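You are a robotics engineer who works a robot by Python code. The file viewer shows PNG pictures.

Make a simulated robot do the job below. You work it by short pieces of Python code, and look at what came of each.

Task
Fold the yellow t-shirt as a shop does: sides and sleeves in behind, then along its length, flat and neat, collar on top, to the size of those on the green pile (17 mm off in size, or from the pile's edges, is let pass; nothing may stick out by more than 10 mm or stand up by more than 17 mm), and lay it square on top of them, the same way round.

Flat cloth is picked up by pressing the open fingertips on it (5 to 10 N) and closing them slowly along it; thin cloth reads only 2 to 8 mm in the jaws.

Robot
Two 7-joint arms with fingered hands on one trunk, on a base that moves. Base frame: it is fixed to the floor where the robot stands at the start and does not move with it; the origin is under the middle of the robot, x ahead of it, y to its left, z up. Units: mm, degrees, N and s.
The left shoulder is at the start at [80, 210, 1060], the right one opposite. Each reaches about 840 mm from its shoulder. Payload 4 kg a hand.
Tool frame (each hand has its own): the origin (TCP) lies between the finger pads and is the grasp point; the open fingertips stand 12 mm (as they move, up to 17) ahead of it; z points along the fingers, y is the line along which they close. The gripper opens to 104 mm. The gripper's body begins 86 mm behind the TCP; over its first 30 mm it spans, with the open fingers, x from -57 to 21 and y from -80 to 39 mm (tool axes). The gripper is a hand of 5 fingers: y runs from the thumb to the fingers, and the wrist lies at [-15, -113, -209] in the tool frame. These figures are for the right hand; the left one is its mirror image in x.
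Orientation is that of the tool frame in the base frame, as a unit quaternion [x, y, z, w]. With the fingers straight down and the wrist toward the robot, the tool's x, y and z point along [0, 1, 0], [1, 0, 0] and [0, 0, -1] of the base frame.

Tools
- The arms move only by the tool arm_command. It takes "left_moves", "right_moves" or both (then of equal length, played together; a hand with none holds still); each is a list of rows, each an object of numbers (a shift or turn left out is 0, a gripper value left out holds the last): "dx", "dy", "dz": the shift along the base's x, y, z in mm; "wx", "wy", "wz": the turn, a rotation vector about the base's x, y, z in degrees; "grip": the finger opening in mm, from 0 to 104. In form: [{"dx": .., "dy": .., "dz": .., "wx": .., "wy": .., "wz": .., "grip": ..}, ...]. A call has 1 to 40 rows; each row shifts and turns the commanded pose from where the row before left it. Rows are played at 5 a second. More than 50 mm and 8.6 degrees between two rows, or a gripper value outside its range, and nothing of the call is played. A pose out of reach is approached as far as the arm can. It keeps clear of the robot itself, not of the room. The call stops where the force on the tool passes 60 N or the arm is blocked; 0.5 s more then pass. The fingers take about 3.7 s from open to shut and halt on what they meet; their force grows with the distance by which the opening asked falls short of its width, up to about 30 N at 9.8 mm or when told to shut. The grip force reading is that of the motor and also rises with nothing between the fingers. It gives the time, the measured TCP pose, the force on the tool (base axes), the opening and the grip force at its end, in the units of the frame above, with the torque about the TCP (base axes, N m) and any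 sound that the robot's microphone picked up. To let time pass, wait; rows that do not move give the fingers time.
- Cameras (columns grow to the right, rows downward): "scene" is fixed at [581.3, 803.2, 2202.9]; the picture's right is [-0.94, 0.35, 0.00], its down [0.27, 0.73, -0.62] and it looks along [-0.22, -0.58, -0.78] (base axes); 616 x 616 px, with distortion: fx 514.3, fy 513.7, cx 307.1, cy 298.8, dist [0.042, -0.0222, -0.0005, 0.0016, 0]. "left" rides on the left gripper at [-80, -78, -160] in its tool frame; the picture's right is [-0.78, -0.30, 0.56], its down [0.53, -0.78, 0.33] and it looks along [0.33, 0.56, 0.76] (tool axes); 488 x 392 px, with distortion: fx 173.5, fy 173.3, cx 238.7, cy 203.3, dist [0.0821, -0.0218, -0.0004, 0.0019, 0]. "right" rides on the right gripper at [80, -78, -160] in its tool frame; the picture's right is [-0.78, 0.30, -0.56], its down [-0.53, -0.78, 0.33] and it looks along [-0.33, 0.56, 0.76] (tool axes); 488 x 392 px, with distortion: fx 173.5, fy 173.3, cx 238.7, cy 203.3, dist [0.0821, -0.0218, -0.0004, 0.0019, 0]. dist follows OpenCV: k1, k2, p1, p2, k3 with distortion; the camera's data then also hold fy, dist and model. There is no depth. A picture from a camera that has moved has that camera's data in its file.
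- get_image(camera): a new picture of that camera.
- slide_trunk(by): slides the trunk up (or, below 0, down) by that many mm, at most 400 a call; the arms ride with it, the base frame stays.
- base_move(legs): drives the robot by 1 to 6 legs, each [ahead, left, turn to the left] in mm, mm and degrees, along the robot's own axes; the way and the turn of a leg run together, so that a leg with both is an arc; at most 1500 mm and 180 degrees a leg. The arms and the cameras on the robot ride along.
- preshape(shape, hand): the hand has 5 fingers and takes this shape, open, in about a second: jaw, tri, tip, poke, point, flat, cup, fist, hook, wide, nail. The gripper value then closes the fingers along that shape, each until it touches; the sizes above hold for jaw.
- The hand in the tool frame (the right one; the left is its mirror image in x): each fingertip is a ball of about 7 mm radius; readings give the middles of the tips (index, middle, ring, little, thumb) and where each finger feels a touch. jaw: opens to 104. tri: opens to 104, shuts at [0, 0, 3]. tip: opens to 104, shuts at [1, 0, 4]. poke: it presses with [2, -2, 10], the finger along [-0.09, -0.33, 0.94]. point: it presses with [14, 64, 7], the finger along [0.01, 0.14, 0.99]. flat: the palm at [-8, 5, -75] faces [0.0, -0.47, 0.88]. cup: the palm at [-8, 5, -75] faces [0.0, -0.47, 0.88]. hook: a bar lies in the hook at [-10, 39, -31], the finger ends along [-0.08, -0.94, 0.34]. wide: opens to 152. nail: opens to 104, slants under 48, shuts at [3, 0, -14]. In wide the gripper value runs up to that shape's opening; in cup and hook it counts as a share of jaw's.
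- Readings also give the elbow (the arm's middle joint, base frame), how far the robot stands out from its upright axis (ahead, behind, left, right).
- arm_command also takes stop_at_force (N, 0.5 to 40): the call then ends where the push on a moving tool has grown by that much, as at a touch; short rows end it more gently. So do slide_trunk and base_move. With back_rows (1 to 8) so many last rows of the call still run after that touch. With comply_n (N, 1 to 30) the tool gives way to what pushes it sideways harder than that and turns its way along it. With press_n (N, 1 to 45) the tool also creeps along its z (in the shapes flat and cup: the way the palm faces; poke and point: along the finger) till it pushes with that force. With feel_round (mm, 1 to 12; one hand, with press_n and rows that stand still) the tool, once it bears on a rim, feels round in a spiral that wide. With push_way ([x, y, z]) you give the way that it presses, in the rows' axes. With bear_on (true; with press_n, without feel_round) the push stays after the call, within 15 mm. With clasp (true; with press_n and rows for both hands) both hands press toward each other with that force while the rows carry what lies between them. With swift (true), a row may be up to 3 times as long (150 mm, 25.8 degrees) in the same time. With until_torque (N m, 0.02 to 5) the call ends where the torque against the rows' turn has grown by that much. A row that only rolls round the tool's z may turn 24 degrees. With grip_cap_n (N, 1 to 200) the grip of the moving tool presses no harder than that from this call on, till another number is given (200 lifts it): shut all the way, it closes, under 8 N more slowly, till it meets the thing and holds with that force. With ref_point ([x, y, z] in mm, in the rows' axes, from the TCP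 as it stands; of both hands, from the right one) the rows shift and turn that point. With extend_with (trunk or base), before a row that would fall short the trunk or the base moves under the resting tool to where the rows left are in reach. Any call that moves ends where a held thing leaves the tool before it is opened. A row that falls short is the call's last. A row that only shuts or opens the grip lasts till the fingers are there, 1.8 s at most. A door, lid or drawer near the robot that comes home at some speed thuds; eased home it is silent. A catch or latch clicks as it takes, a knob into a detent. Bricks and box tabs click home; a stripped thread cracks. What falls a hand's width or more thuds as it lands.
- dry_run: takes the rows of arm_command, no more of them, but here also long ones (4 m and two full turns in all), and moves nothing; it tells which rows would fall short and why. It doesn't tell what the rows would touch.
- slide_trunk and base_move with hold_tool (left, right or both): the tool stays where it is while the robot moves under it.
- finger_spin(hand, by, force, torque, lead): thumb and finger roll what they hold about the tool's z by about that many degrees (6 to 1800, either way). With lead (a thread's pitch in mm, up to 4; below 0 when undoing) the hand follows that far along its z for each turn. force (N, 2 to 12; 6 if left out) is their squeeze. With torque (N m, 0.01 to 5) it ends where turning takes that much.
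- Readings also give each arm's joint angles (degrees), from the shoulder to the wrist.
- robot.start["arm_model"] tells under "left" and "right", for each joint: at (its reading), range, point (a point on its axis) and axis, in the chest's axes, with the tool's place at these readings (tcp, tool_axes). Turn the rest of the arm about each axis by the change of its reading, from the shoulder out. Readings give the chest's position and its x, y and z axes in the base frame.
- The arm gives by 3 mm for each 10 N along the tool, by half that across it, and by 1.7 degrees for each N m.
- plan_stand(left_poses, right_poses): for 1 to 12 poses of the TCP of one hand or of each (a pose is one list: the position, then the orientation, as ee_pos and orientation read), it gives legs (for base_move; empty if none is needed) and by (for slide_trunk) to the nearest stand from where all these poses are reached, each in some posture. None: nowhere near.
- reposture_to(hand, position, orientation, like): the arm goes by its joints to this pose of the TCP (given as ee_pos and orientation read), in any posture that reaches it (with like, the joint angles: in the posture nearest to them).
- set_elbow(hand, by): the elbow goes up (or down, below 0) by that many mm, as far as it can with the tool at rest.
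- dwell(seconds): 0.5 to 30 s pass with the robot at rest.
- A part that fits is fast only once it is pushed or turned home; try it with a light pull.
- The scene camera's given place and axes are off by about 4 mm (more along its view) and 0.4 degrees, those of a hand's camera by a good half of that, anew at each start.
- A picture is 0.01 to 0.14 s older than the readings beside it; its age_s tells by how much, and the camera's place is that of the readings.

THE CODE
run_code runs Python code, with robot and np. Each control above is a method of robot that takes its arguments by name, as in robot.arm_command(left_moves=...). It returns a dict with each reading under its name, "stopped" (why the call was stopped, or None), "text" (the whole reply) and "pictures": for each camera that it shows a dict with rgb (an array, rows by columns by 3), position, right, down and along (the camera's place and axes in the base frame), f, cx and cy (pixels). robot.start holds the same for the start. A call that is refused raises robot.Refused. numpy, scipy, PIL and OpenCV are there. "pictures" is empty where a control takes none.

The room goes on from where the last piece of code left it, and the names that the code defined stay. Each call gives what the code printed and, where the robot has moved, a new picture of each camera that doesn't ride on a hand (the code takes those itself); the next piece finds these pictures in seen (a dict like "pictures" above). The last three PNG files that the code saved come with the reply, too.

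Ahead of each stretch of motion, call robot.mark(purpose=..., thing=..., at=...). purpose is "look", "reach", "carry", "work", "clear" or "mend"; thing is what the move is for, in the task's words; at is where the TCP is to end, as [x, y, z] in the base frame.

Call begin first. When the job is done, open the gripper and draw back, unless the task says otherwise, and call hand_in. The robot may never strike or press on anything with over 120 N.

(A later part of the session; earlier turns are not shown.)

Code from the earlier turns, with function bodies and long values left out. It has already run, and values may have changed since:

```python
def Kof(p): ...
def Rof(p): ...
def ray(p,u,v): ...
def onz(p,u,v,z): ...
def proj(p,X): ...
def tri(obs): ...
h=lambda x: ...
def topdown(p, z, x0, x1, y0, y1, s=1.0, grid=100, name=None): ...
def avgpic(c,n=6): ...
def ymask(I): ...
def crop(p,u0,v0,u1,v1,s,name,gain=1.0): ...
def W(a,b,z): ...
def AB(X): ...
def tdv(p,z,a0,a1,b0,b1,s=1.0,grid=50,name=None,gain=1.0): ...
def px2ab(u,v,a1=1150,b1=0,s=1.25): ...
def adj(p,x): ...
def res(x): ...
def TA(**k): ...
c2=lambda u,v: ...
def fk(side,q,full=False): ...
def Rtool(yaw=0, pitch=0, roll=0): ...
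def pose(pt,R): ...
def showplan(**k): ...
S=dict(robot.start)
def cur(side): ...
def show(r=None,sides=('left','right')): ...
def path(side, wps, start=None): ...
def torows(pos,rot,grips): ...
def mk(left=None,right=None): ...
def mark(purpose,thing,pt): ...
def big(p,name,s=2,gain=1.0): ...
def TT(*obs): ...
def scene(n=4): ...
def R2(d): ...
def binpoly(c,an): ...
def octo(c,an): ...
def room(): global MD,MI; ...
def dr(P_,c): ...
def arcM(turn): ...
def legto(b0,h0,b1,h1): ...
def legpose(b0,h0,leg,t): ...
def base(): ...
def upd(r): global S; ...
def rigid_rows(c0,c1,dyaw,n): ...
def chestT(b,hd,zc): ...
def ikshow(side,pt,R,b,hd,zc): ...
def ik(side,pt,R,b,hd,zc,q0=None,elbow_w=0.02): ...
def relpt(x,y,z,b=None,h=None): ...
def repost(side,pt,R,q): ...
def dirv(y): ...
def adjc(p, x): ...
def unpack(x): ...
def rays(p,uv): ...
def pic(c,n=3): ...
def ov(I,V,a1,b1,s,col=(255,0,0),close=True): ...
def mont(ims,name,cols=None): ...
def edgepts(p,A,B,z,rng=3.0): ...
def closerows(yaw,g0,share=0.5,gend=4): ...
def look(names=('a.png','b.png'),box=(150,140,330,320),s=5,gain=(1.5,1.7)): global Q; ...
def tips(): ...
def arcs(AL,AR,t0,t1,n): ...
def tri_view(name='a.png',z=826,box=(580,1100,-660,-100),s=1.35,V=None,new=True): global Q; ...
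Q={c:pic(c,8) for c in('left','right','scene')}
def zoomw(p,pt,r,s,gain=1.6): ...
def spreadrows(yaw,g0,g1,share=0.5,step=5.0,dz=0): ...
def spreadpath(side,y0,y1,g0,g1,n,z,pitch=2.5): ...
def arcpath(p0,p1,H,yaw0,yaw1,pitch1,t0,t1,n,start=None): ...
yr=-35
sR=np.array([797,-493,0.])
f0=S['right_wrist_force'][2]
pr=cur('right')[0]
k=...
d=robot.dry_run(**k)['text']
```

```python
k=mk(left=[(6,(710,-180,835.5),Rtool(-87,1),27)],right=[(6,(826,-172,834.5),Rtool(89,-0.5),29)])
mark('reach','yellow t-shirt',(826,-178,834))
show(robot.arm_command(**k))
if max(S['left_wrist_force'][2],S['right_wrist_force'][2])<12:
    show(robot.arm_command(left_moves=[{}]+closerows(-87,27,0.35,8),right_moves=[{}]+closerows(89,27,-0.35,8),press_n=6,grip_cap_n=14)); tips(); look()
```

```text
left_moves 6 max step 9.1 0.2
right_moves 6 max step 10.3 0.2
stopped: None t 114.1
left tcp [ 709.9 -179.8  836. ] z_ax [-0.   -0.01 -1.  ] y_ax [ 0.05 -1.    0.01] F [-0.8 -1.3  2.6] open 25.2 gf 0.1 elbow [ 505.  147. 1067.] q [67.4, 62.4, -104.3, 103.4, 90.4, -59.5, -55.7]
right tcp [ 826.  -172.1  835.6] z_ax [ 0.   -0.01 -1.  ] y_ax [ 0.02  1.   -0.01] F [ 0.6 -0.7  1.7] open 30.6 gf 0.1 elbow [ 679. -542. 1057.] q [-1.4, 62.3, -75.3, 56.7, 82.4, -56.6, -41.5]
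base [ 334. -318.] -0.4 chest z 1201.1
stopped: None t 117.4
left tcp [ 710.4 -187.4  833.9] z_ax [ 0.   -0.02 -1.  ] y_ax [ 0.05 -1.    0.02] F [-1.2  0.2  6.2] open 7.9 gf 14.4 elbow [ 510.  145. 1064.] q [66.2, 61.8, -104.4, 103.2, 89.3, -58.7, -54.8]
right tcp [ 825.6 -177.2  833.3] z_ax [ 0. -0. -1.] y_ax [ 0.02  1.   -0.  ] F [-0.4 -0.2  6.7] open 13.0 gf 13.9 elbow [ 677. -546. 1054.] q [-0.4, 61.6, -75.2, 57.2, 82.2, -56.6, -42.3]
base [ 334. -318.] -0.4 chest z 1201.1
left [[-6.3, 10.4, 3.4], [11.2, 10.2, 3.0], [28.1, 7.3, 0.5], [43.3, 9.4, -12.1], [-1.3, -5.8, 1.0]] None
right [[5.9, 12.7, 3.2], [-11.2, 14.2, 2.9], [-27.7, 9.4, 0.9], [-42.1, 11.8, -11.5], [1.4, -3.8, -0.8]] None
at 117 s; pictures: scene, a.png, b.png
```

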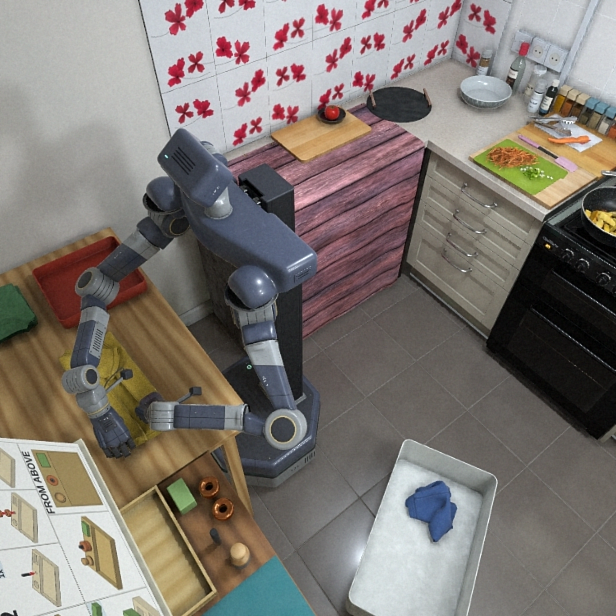

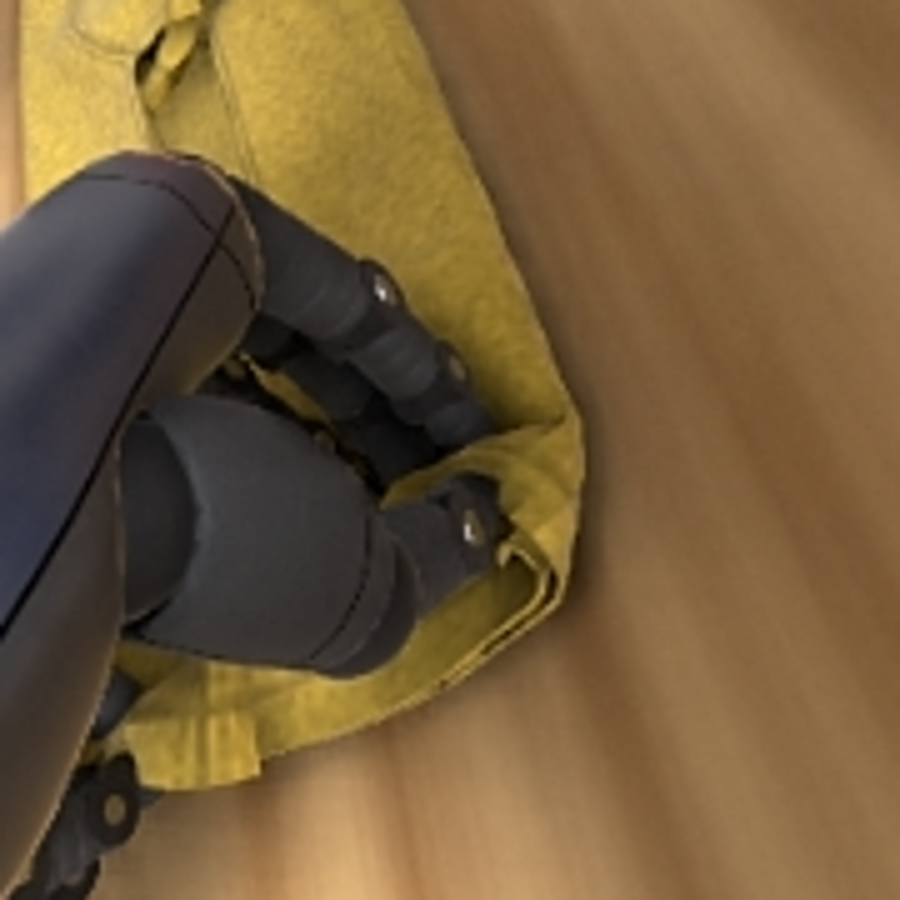

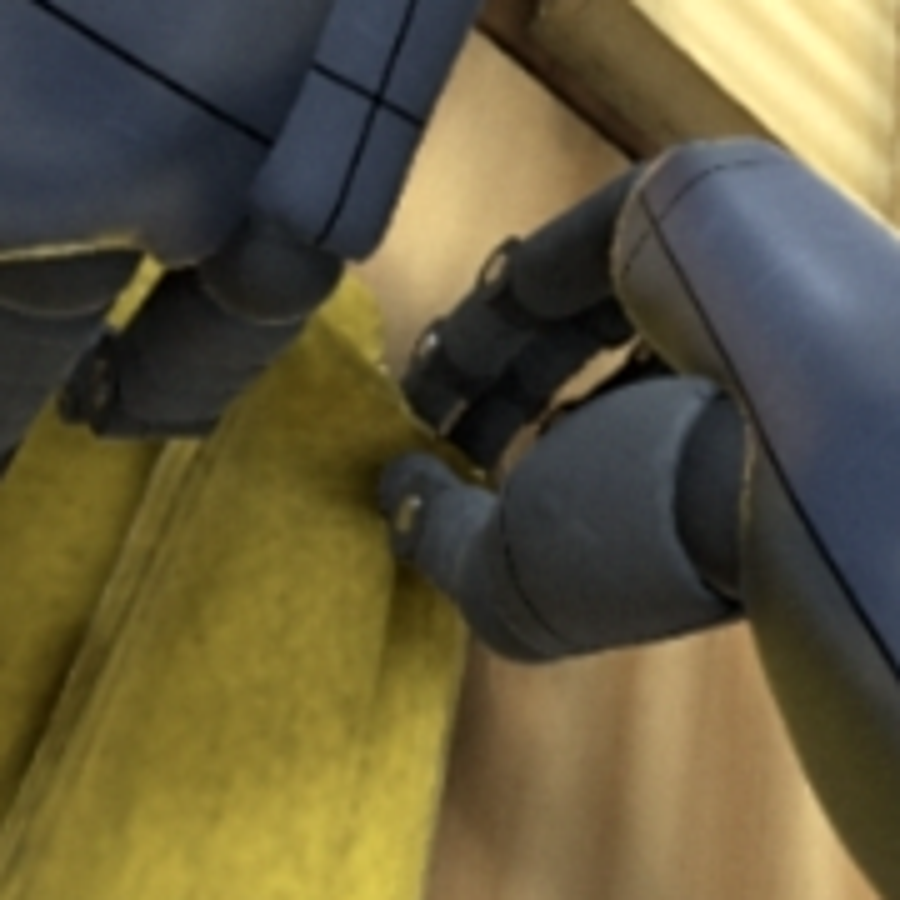

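```python
AL=(cur('left')[0],(727,-548,856),125,-87,-87,-12); AR=(cur('right')[0],(843,-552,854),128,89,89,15)
kk=arcs(AL,AR,0,1,24); d=robot.dry_run(**kk)['text']; print(d[:300])
if d.startswith('every'):
    k=arcs(AL,AR,0,0.5,14)
    mark('work','yellow t-shirt',(843,-552,854))
    show(robot.arm_command(**k)); look(box=None)
```

```text
left_moves max step 29.6 0.9
right_moves max step 30.7 1.1
every row is in reach
left fingertips at the last pose, as now bent (base frame): [[857.0, -313.0, 848.0], [873.0, -307.0, 848.0], [888.0, -299.0, 851.0], [903.0, -298.0, 862.0], [856.0, -298.0, 853.0]]
right fingertips at the last pose, as now bent (base frame): [[961.0, -262.0, 851.0], [977.0, -25
left_moves max step 23.1 0.4
right_moves max step 23.9 0.5
stopped: None t 121.4
left tcp [ 718.5 -368.1  966.5] z_ax [ 0.    0.05 -1.  ] y_ax [ 0.05 -1.   -0.05] F [ 0.7 -1.  -1. ] open 5.4 gf 14.2 elbow [ 680.   30. 1146.] q [24.0, 79.8, -85.6, 102.4, 86.5, -62.9, -10.4]
right tcp [ 834.1 -366.3  967.9] z_ax [ 0.    0.06 -1.  ] y_ax [0.02 1.   0.06] F [-0.7 -1.3  0.7] open 8.6 gf 13.9 elbow [ 637. -689. 1077.] q [32.0, 67.1, -67.6, 81.0, 92.5, -79.0, -47.6]
base [ 334. -318.] -0.4 chest z 1200.5
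at 121 s; pictures: scene, a.png, b.png
```

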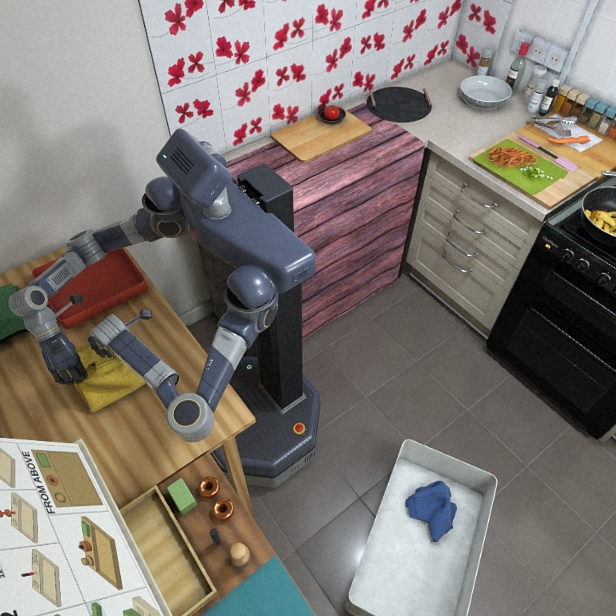

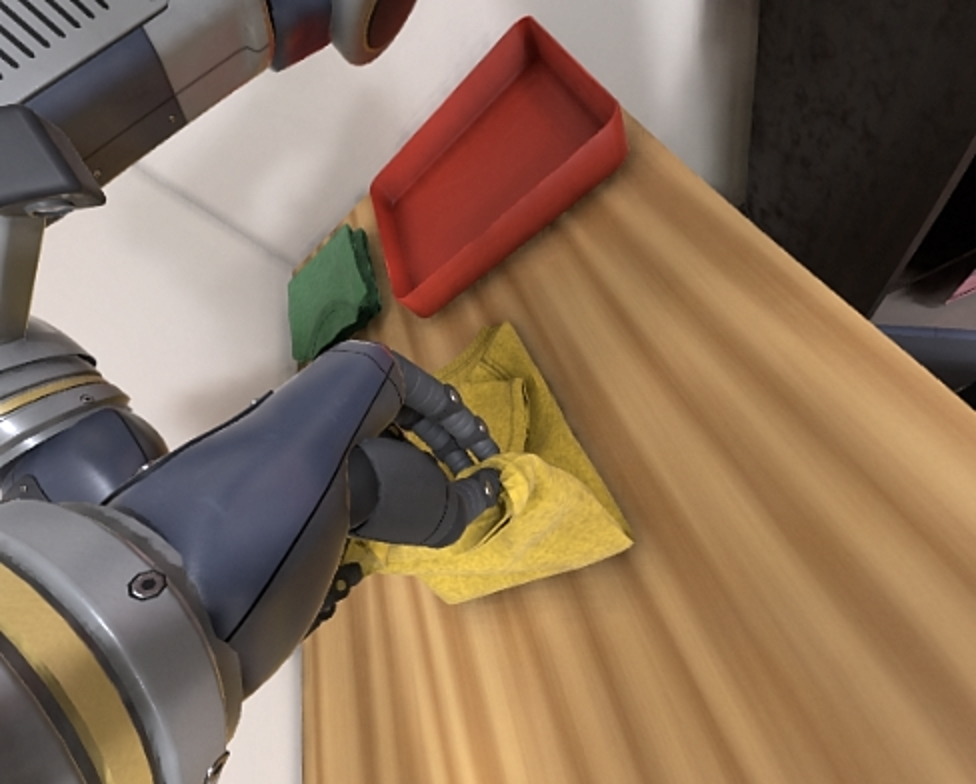

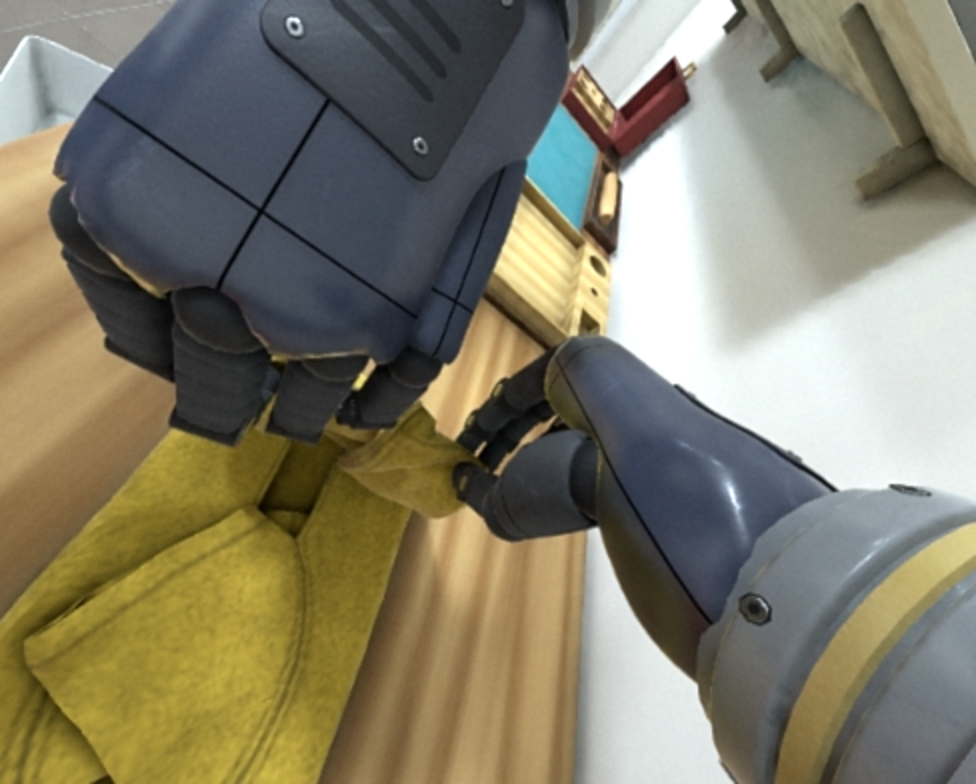

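```python
PM={c:Q[c] for c in Q}
k=arcs(AL,AR,0.5,1,14)
mark('work','yellow t-shirt',(843,-552,854))
show(robot.arm_command(**k)); tri_view('c.png',z=830,box=(640,920,-660,-300),s=2); big(Q['left'],'a.png',2,1.4); big(Q['right'],'b.png',2,1.5)
```

```text
left_moves max step 22.0 0.8
right_moves max step 22.7 1.1
stopped: None t 125.3
left tcp [ 727.8 -548.3  856.2] z_ax [-0.01  0.21 -0.98] y_ax [ 0.05 -0.98 -0.21] F [-0.8 -0.4  0.3] open 5.4 gf 14.4 elbow [ 698. -183. 1123.] q [-18.7, 74.9, -90.3, 59.0, 81.1, -57.2, -9.7]
right tcp [ 843.  -551.6  854.8] z_ax [ 0.01  0.26 -0.97] y_ax [0.01 0.96 0.26] F [ 0.4 -1.9  0.9] open 8.3 gf 13.7 elbow [ 552. -725. 1020.] q [50.8, 54.5, -65.0, 58.1, 99.7, -89.3, -90.8]
base [ 334. -318.] -0.4 chest z 1200.6
at 125 s; pictures: scene, c.png, a.png, b.png
```

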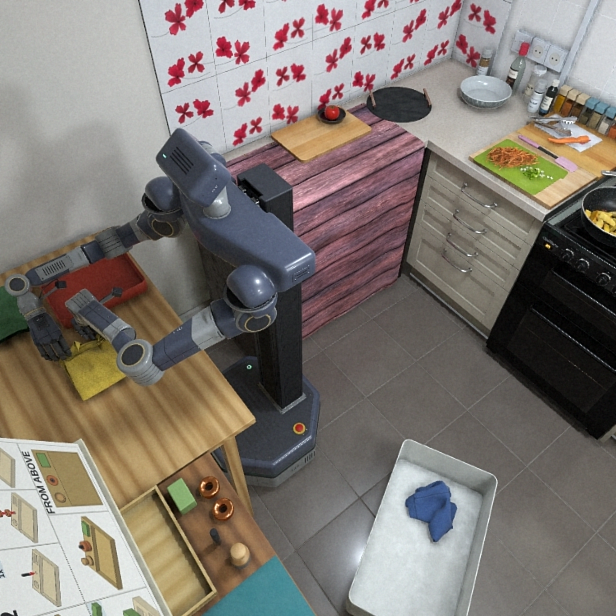

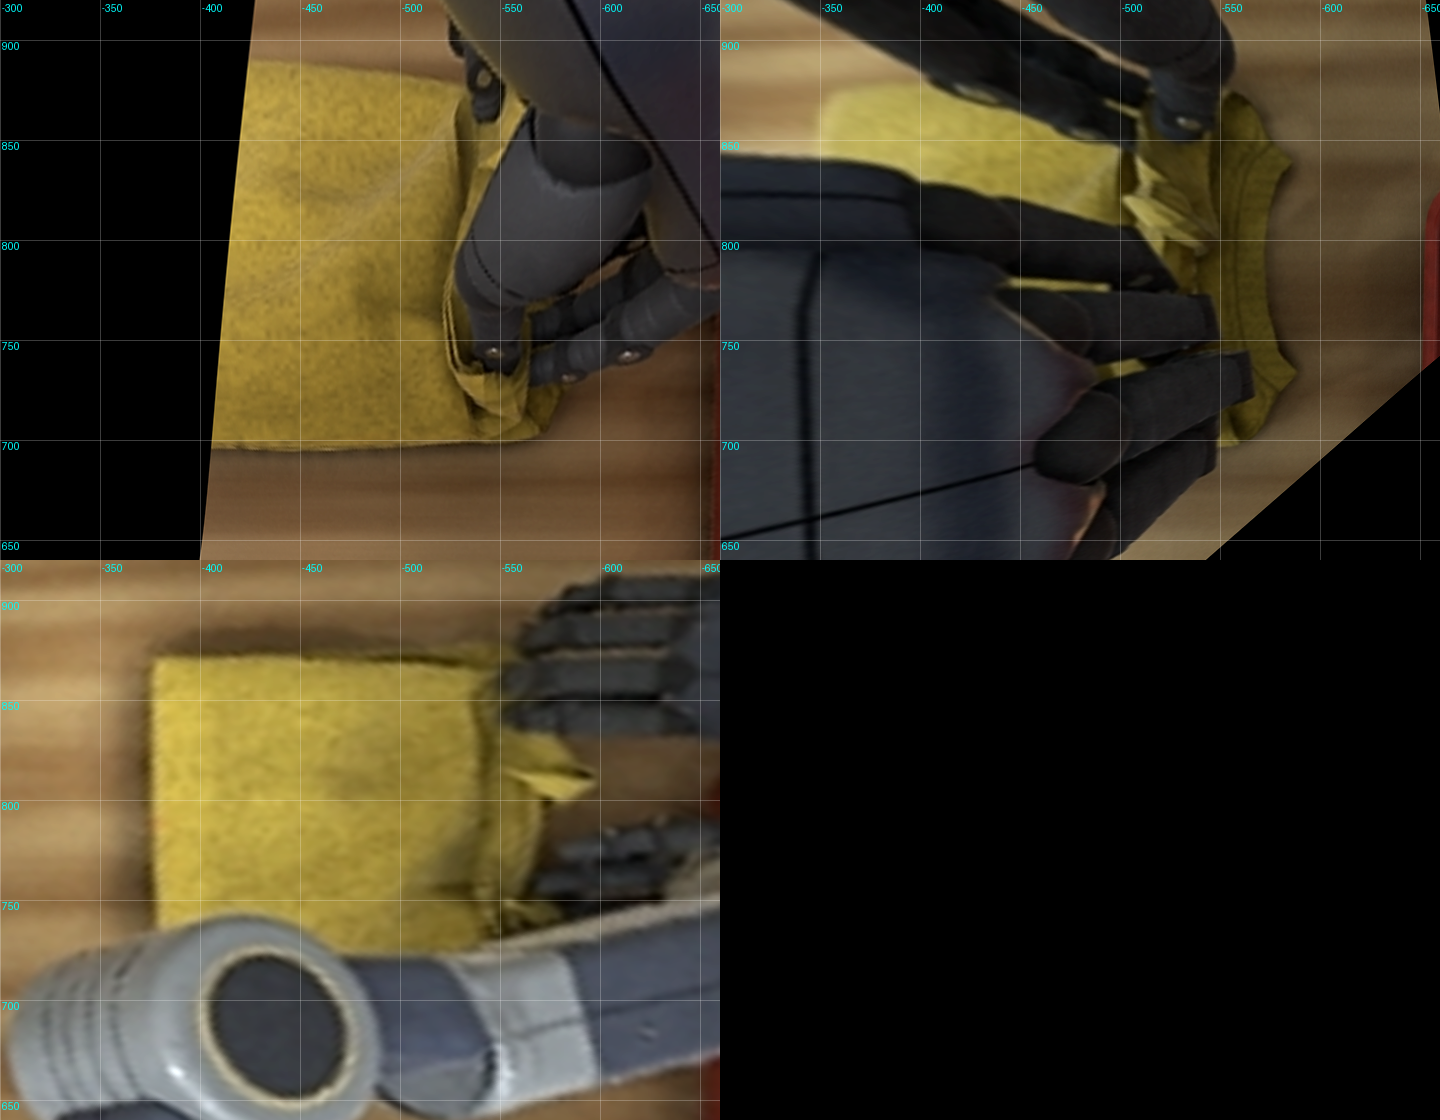

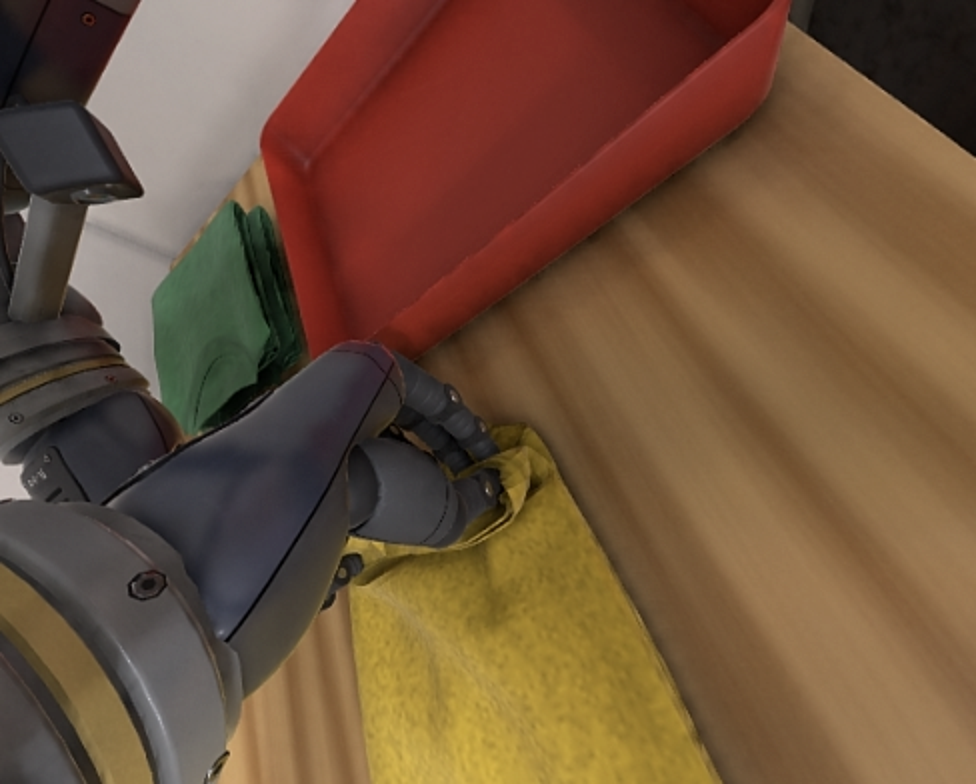

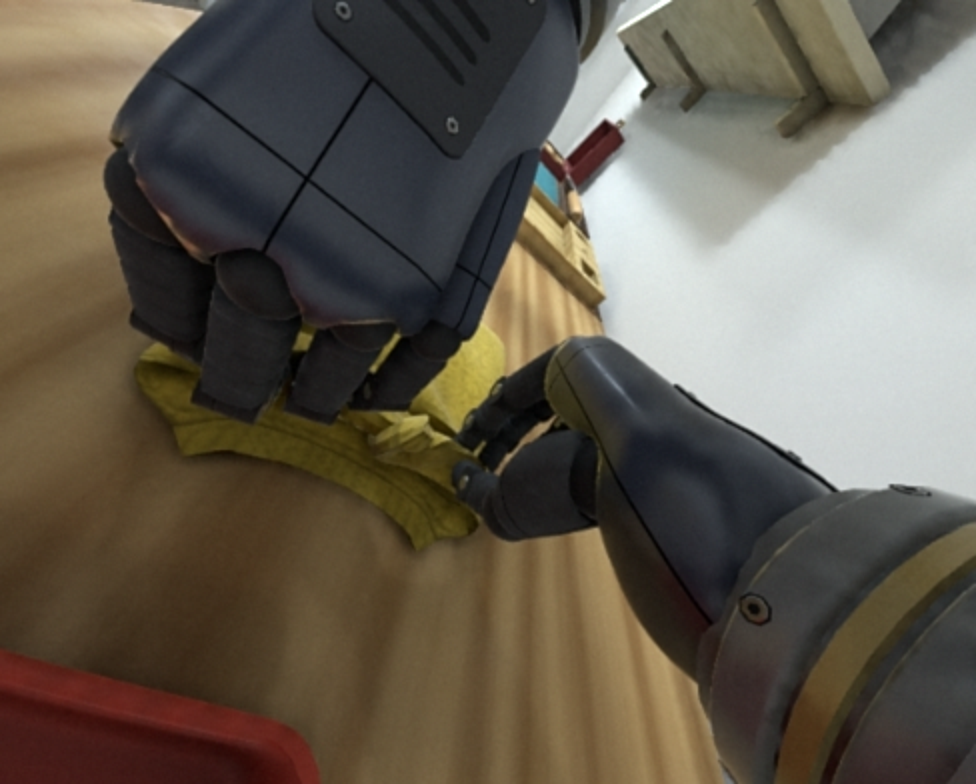

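```python
pl,pr=cur('left')[0],cur('right')[0]
k=mk(left=[(2,pl+[0,0,-7],None),(4,pl+[0,-9,-7],None,28),(3,pl+[0,-18,12],None),(5,pl+[0,15,85],Rtool(-87,0))],
     right=[(2,pr+[0,0,-6],None),(4,pr+[0,-9,-3],Rtool(89,10),28),(3,pr+[0,-20,14],None),(5,pr+[0,-10,90],Rtool(89,0))])
d=robot.dry_run(**k)['text']; print(d[:100])
if d.startswith('every'):
    mark('clear','yellow t-shirt',pr+[0,-10,90])
    show(robot.arm_command(**k)); tri_view('c.png',z=838,box=(640,920,-660,-300),s=2); big(Q['left'],'a.png',2,1.4); big(Q['right'],'b.png',2,1.5)
```

```text
left_moves 14 max step 22.1 2.4
right_moves 14 max step 20.7 2.0
every row is in reach
left fingertips at the last pose, as now bent (base frame): [[853.0, -300.0, 9
stopped: None t 128.7
left tcp [ 727.7 -533.1  941.1] z_ax [-0.01  0.   -1.  ] y_ax [ 0.06 -1.   -0.  ] F [-0.1 -0.3 -1.2] open 28.4 gf 0.1 elbow [ 713. -118. 1141.] q [-5.6, 78.7, -86.0, 76.7, 81.9, -54.4, -5.8]
right tcp [ 843.2 -562.7  944.4] z_ax [-0.  0. -1.] y_ax [0.02 1.   0.  ] F [0.1 0.3 0.4] open 27.0 gf 0.0 elbow [ 572. -752. 1079.] q [51.1, 67.5, -66.9, 71.5, 96.6, -92.3, -71.7]
base [ 334. -318.] -0.4 chest z 1201.2
at 129 s; pictures: scene, c.png, a.png, b.png
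```

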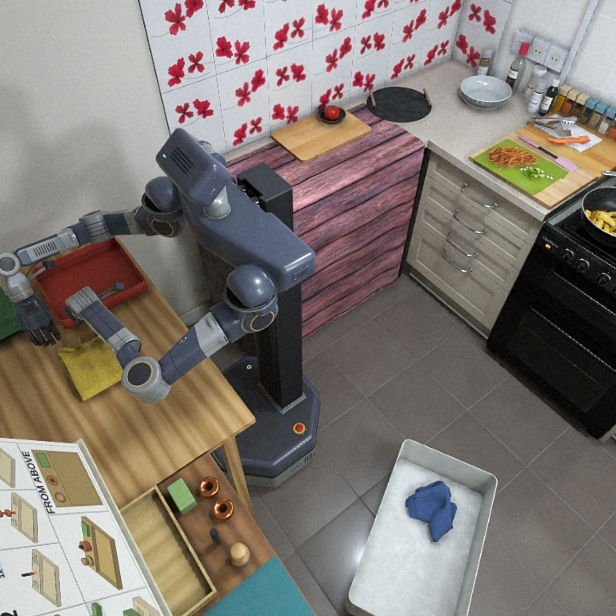

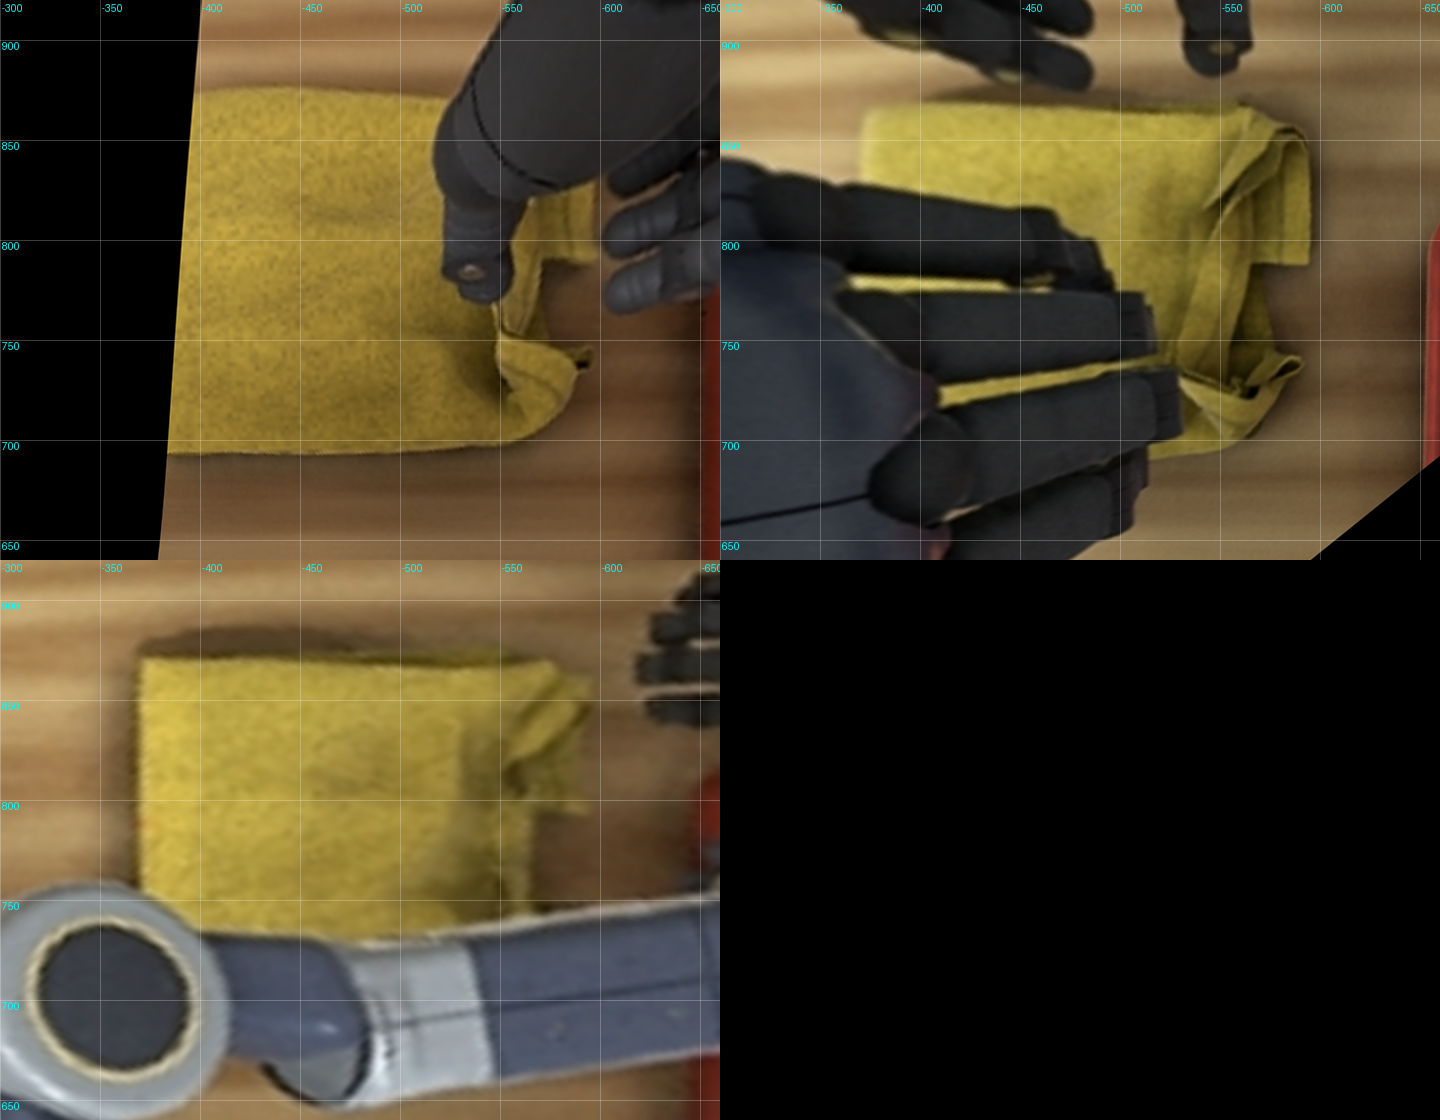

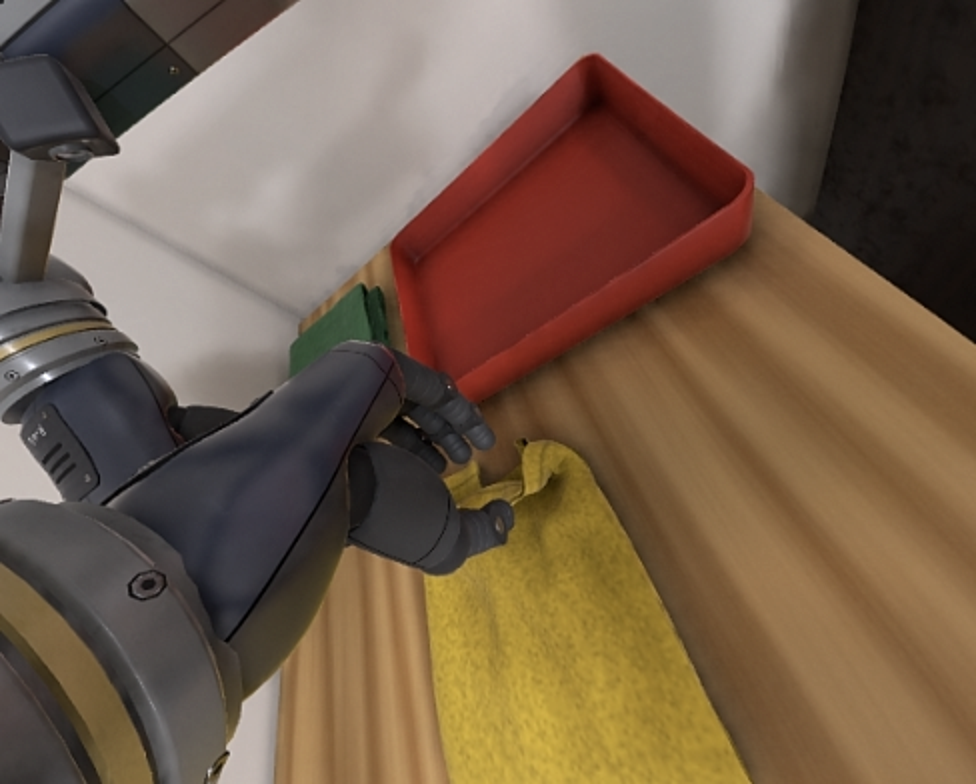

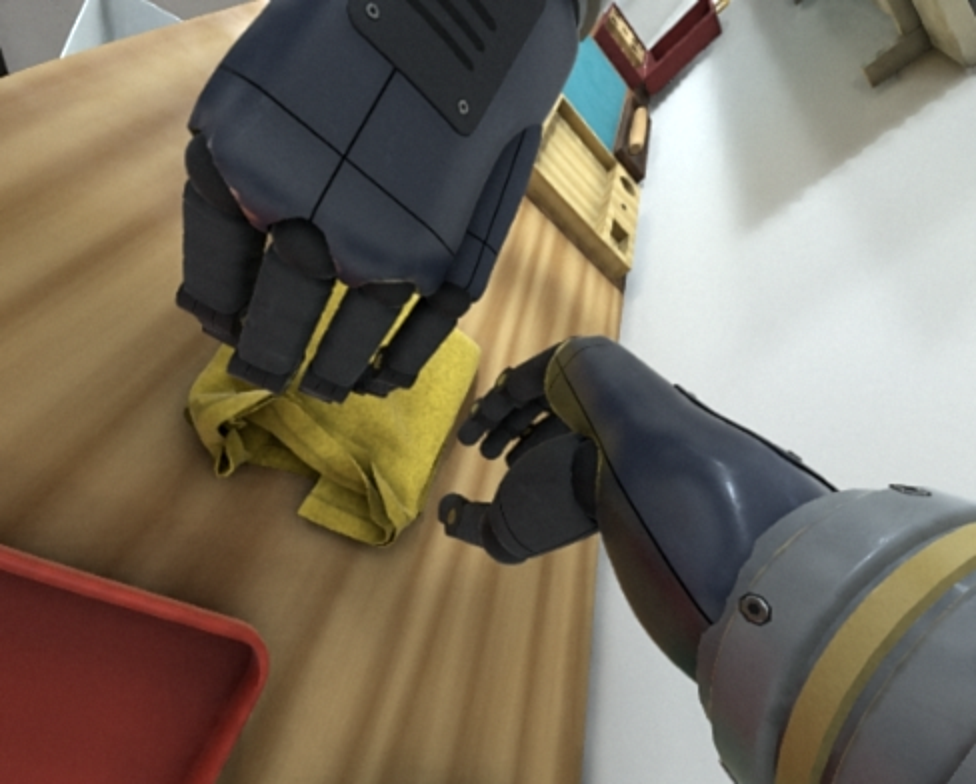

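```python
yl=-88; sL=np.array([757,-497,0.])
k=mk(left=[(4,(735,-515,935),None,6),(6,sL+[0,0,875],Rtool(yl,0)),(5,sL+[0,0,840],None)],right=[(6,(825,-680,985),Rtool(52,0)),(9,(690,-665,985),Rtool(-15,0))])
rows2=spreadrows(yl,6,100,share=0.5)
d=robot.dry_run(left_moves=k['left_moves']+rows2,right_moves=k['right_moves']+[{}]*len(rows2))['text']; print(d[:300])
if d.startswith('every'):
    mark('mend','yellow t-shirt',sL+[0,0,840])
    show(robot.arm_command(**k)); look(box=None)
```

```text
left_moves 15 max step 13.7 0.2
right_moves 15 max step 29.8 7.4
every row is in reach
left fingertips at the last pose, as now bent (base frame): [[888.0, -310.0, 836.0], [904.0, -305.0, 836.0], [921.0, -300.0, 840.0], [935.0, -296.0, 852.0], [879.0, -268.0, 837.0]]
right fingertips at the last pose, as now bent (base frame): [[879.0, -417.0, 981.0], [880.0, -43
stopped: None t 132.2
left tcp [ 756.3 -496.7  841.2] z_ax [ 0.  0. -1.] y_ax [ 0.04 -1.   -0.  ] F [ 0.5 -0.7  1.5] open 5.0 gf 0.0 elbow [ 696.  -92. 1086.] q [-0.7, 67.5, -90.7, 70.4, 80.8, -46.7, -20.4]
right tcp [ 690.1 -664.5  986. ] z_ax [-0.  0. -1.] y_ax [ 0.97 -0.26 -0.  ] F [ 0.1 -0.8  0.2] open 27.0 gf 0.1 elbow [ 356. -764. 1027.] q [99.4, 55.5, -74.7, 133.5, 49.7, -92.5, 31.6]
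base [ 334. -318.] -0.4 chest z 1200.7
at 132 s; pictures: scene, a.png, b.png
```

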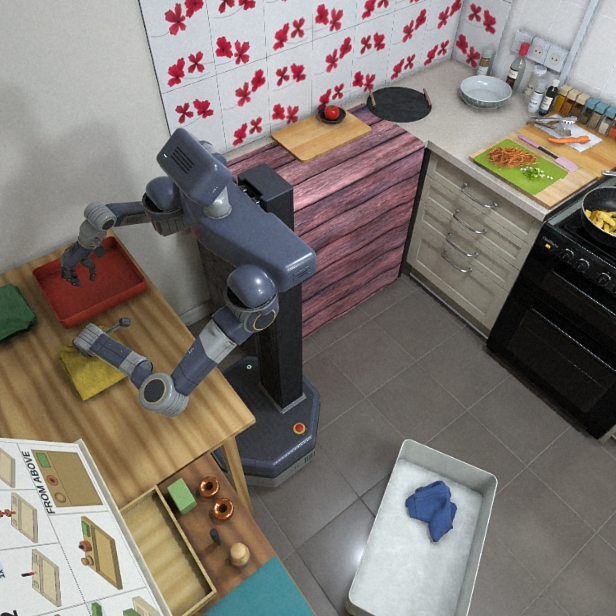

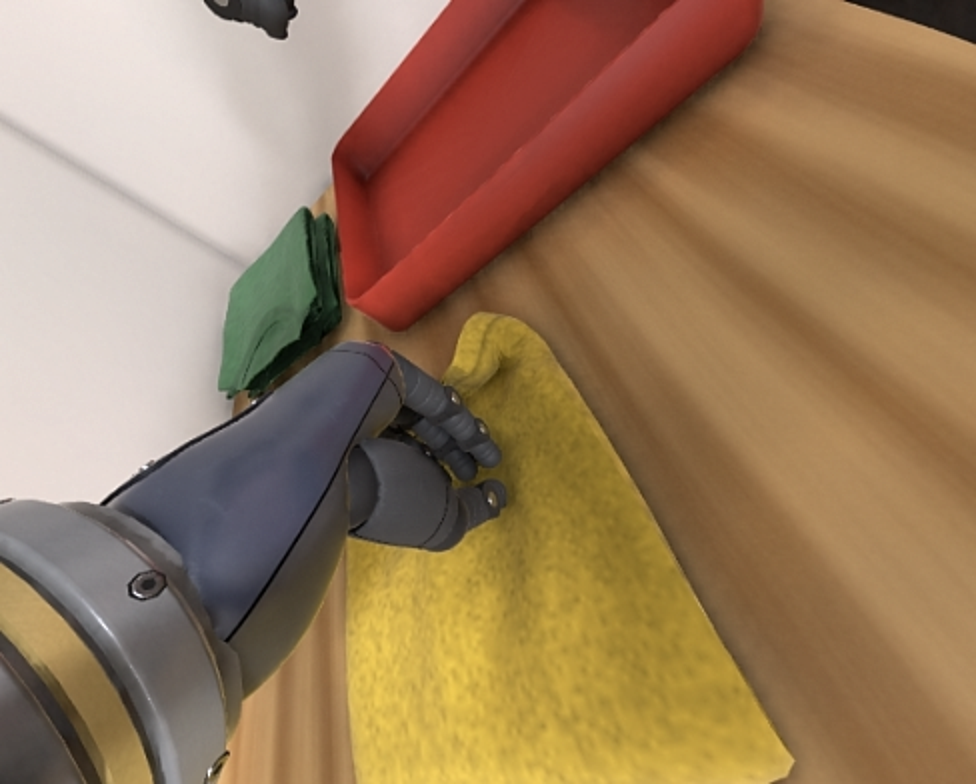

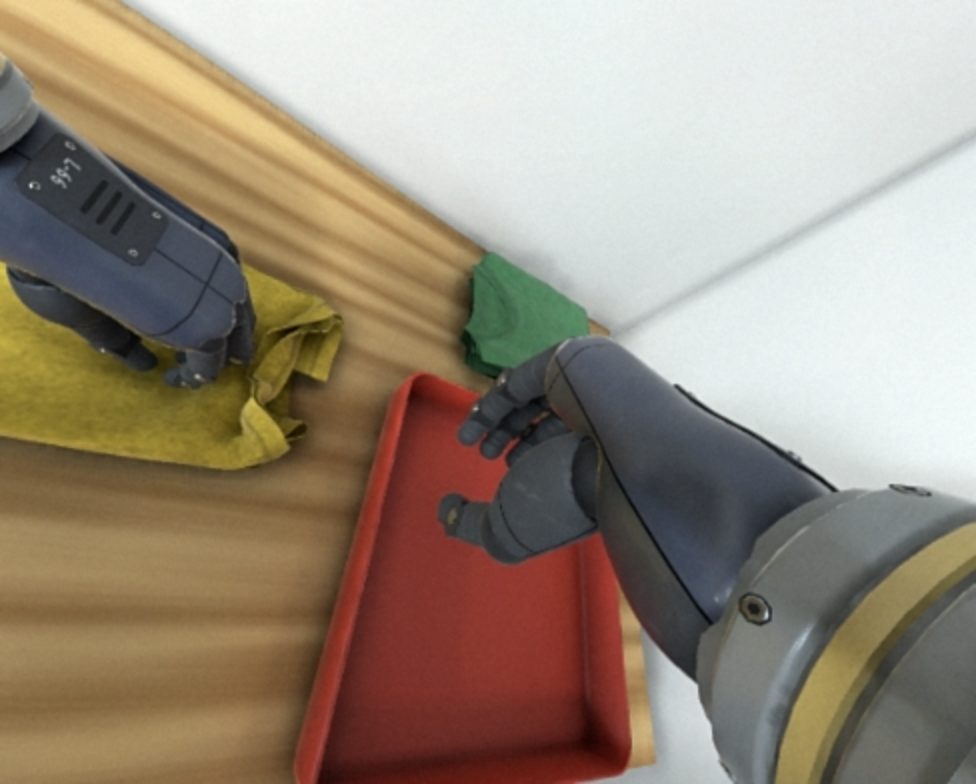

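```python
PP={'left':pic('left',8),'right':pic('right',8)}
mark('mend','yellow t-shirt',sL+[0,0,838]+47*dirv(yl))
show(robot.arm_command(left_moves=[{'dz':-3},{}]+spreadrows(yl,6,100,share=0.5)),['left'])
Q={c:pic(c,3) for c in('left','right')}; big(Q['left'],'a.png',2,1.4); crop(Q['right'],0,80,230,270,5,'b.png',1.6)
```

```text
stopped: None t 136.9
left tcp [ 758.7 -542.2  837.4] z_ax [ 0.    0.01 -1.  ] y_ax [ 0.04 -1.   -0.01] F [-0.8  0.5 -0.3] open 92.9 gf 0.2 elbow [ 696. -139. 1090.] q [-10.3, 68.4, -88.5, 60.6, 82.8, -45.7, -21.3]
base [ 334. -318.] -0.4 chest z 1200.4
at 137 s; pictures: scene, a.png, b.png
```

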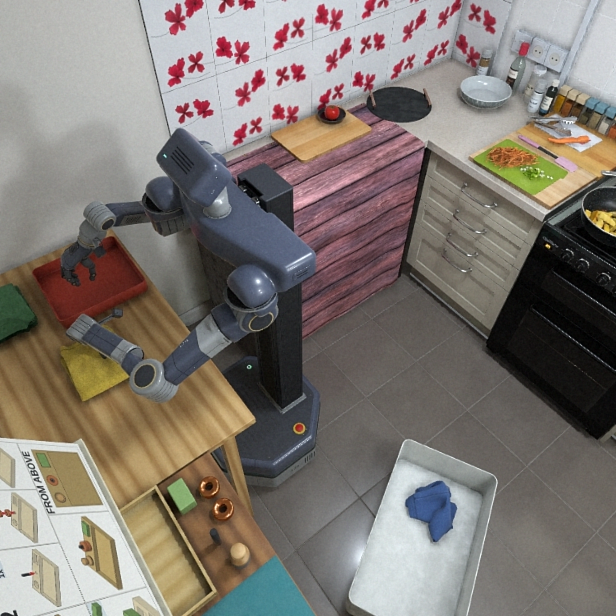

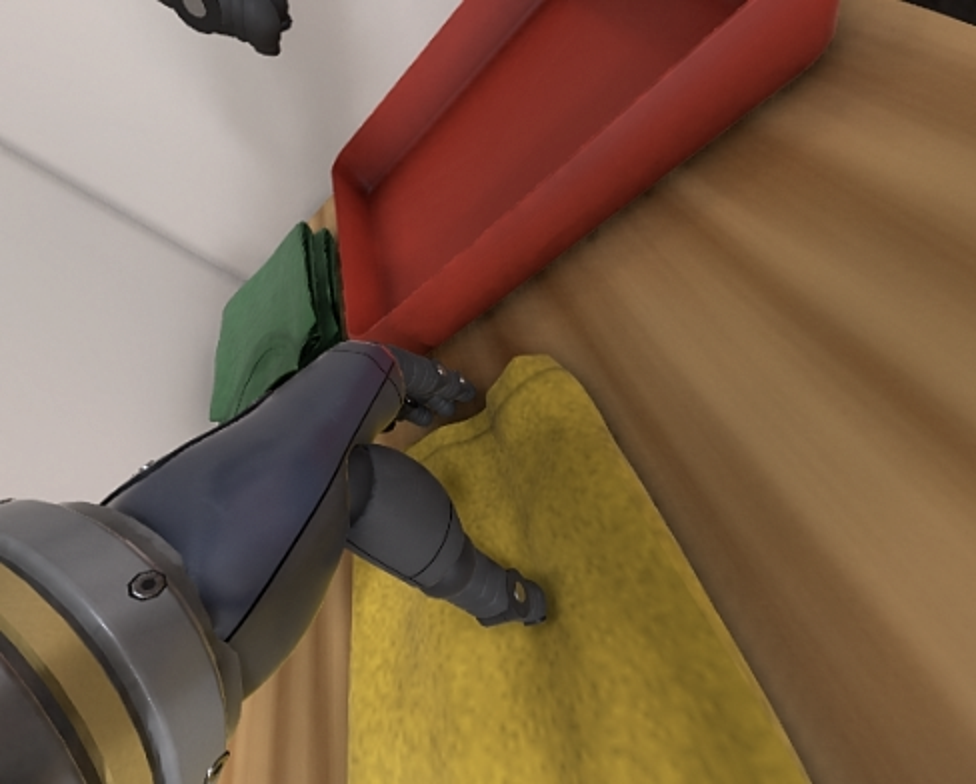

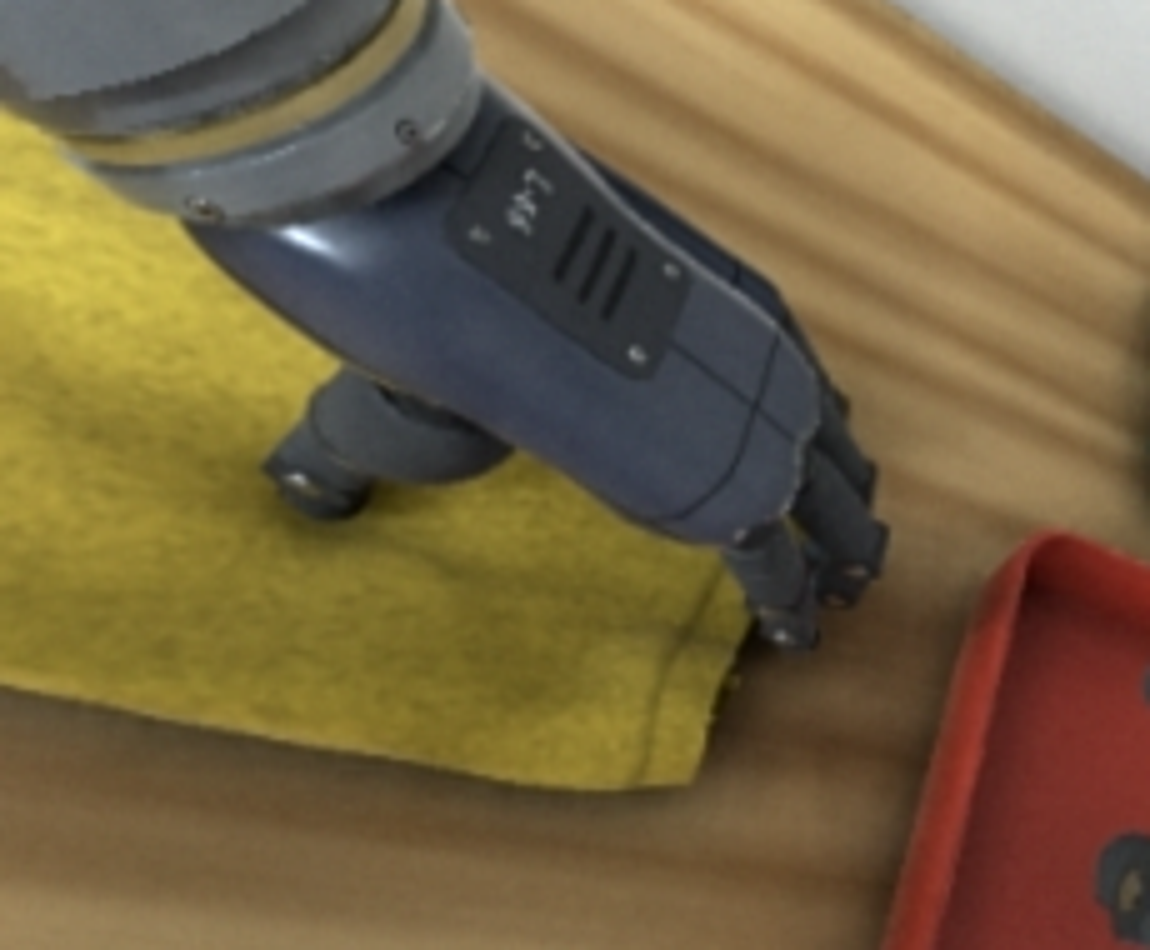

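```python
Q['scene']=pic('scene',6)
box=(830,1110,-980,-660)
mont([tdv(p_,858,*box,2.2,gain=g,grid=25) for p_,g in [(PP['right'],1.7),(PP['left'],2.0),(PM['left'],2.0),(Q['scene'],1.6)]],'a.png',2)
mont([zoomw(PP['left'],(950,-800,850),55,7,2.0),zoomw(PP['right'],(950,-800,850),55,7,1.7)],'b.png')
```

```text
at 139 s; pictures: a.png, b.png
```

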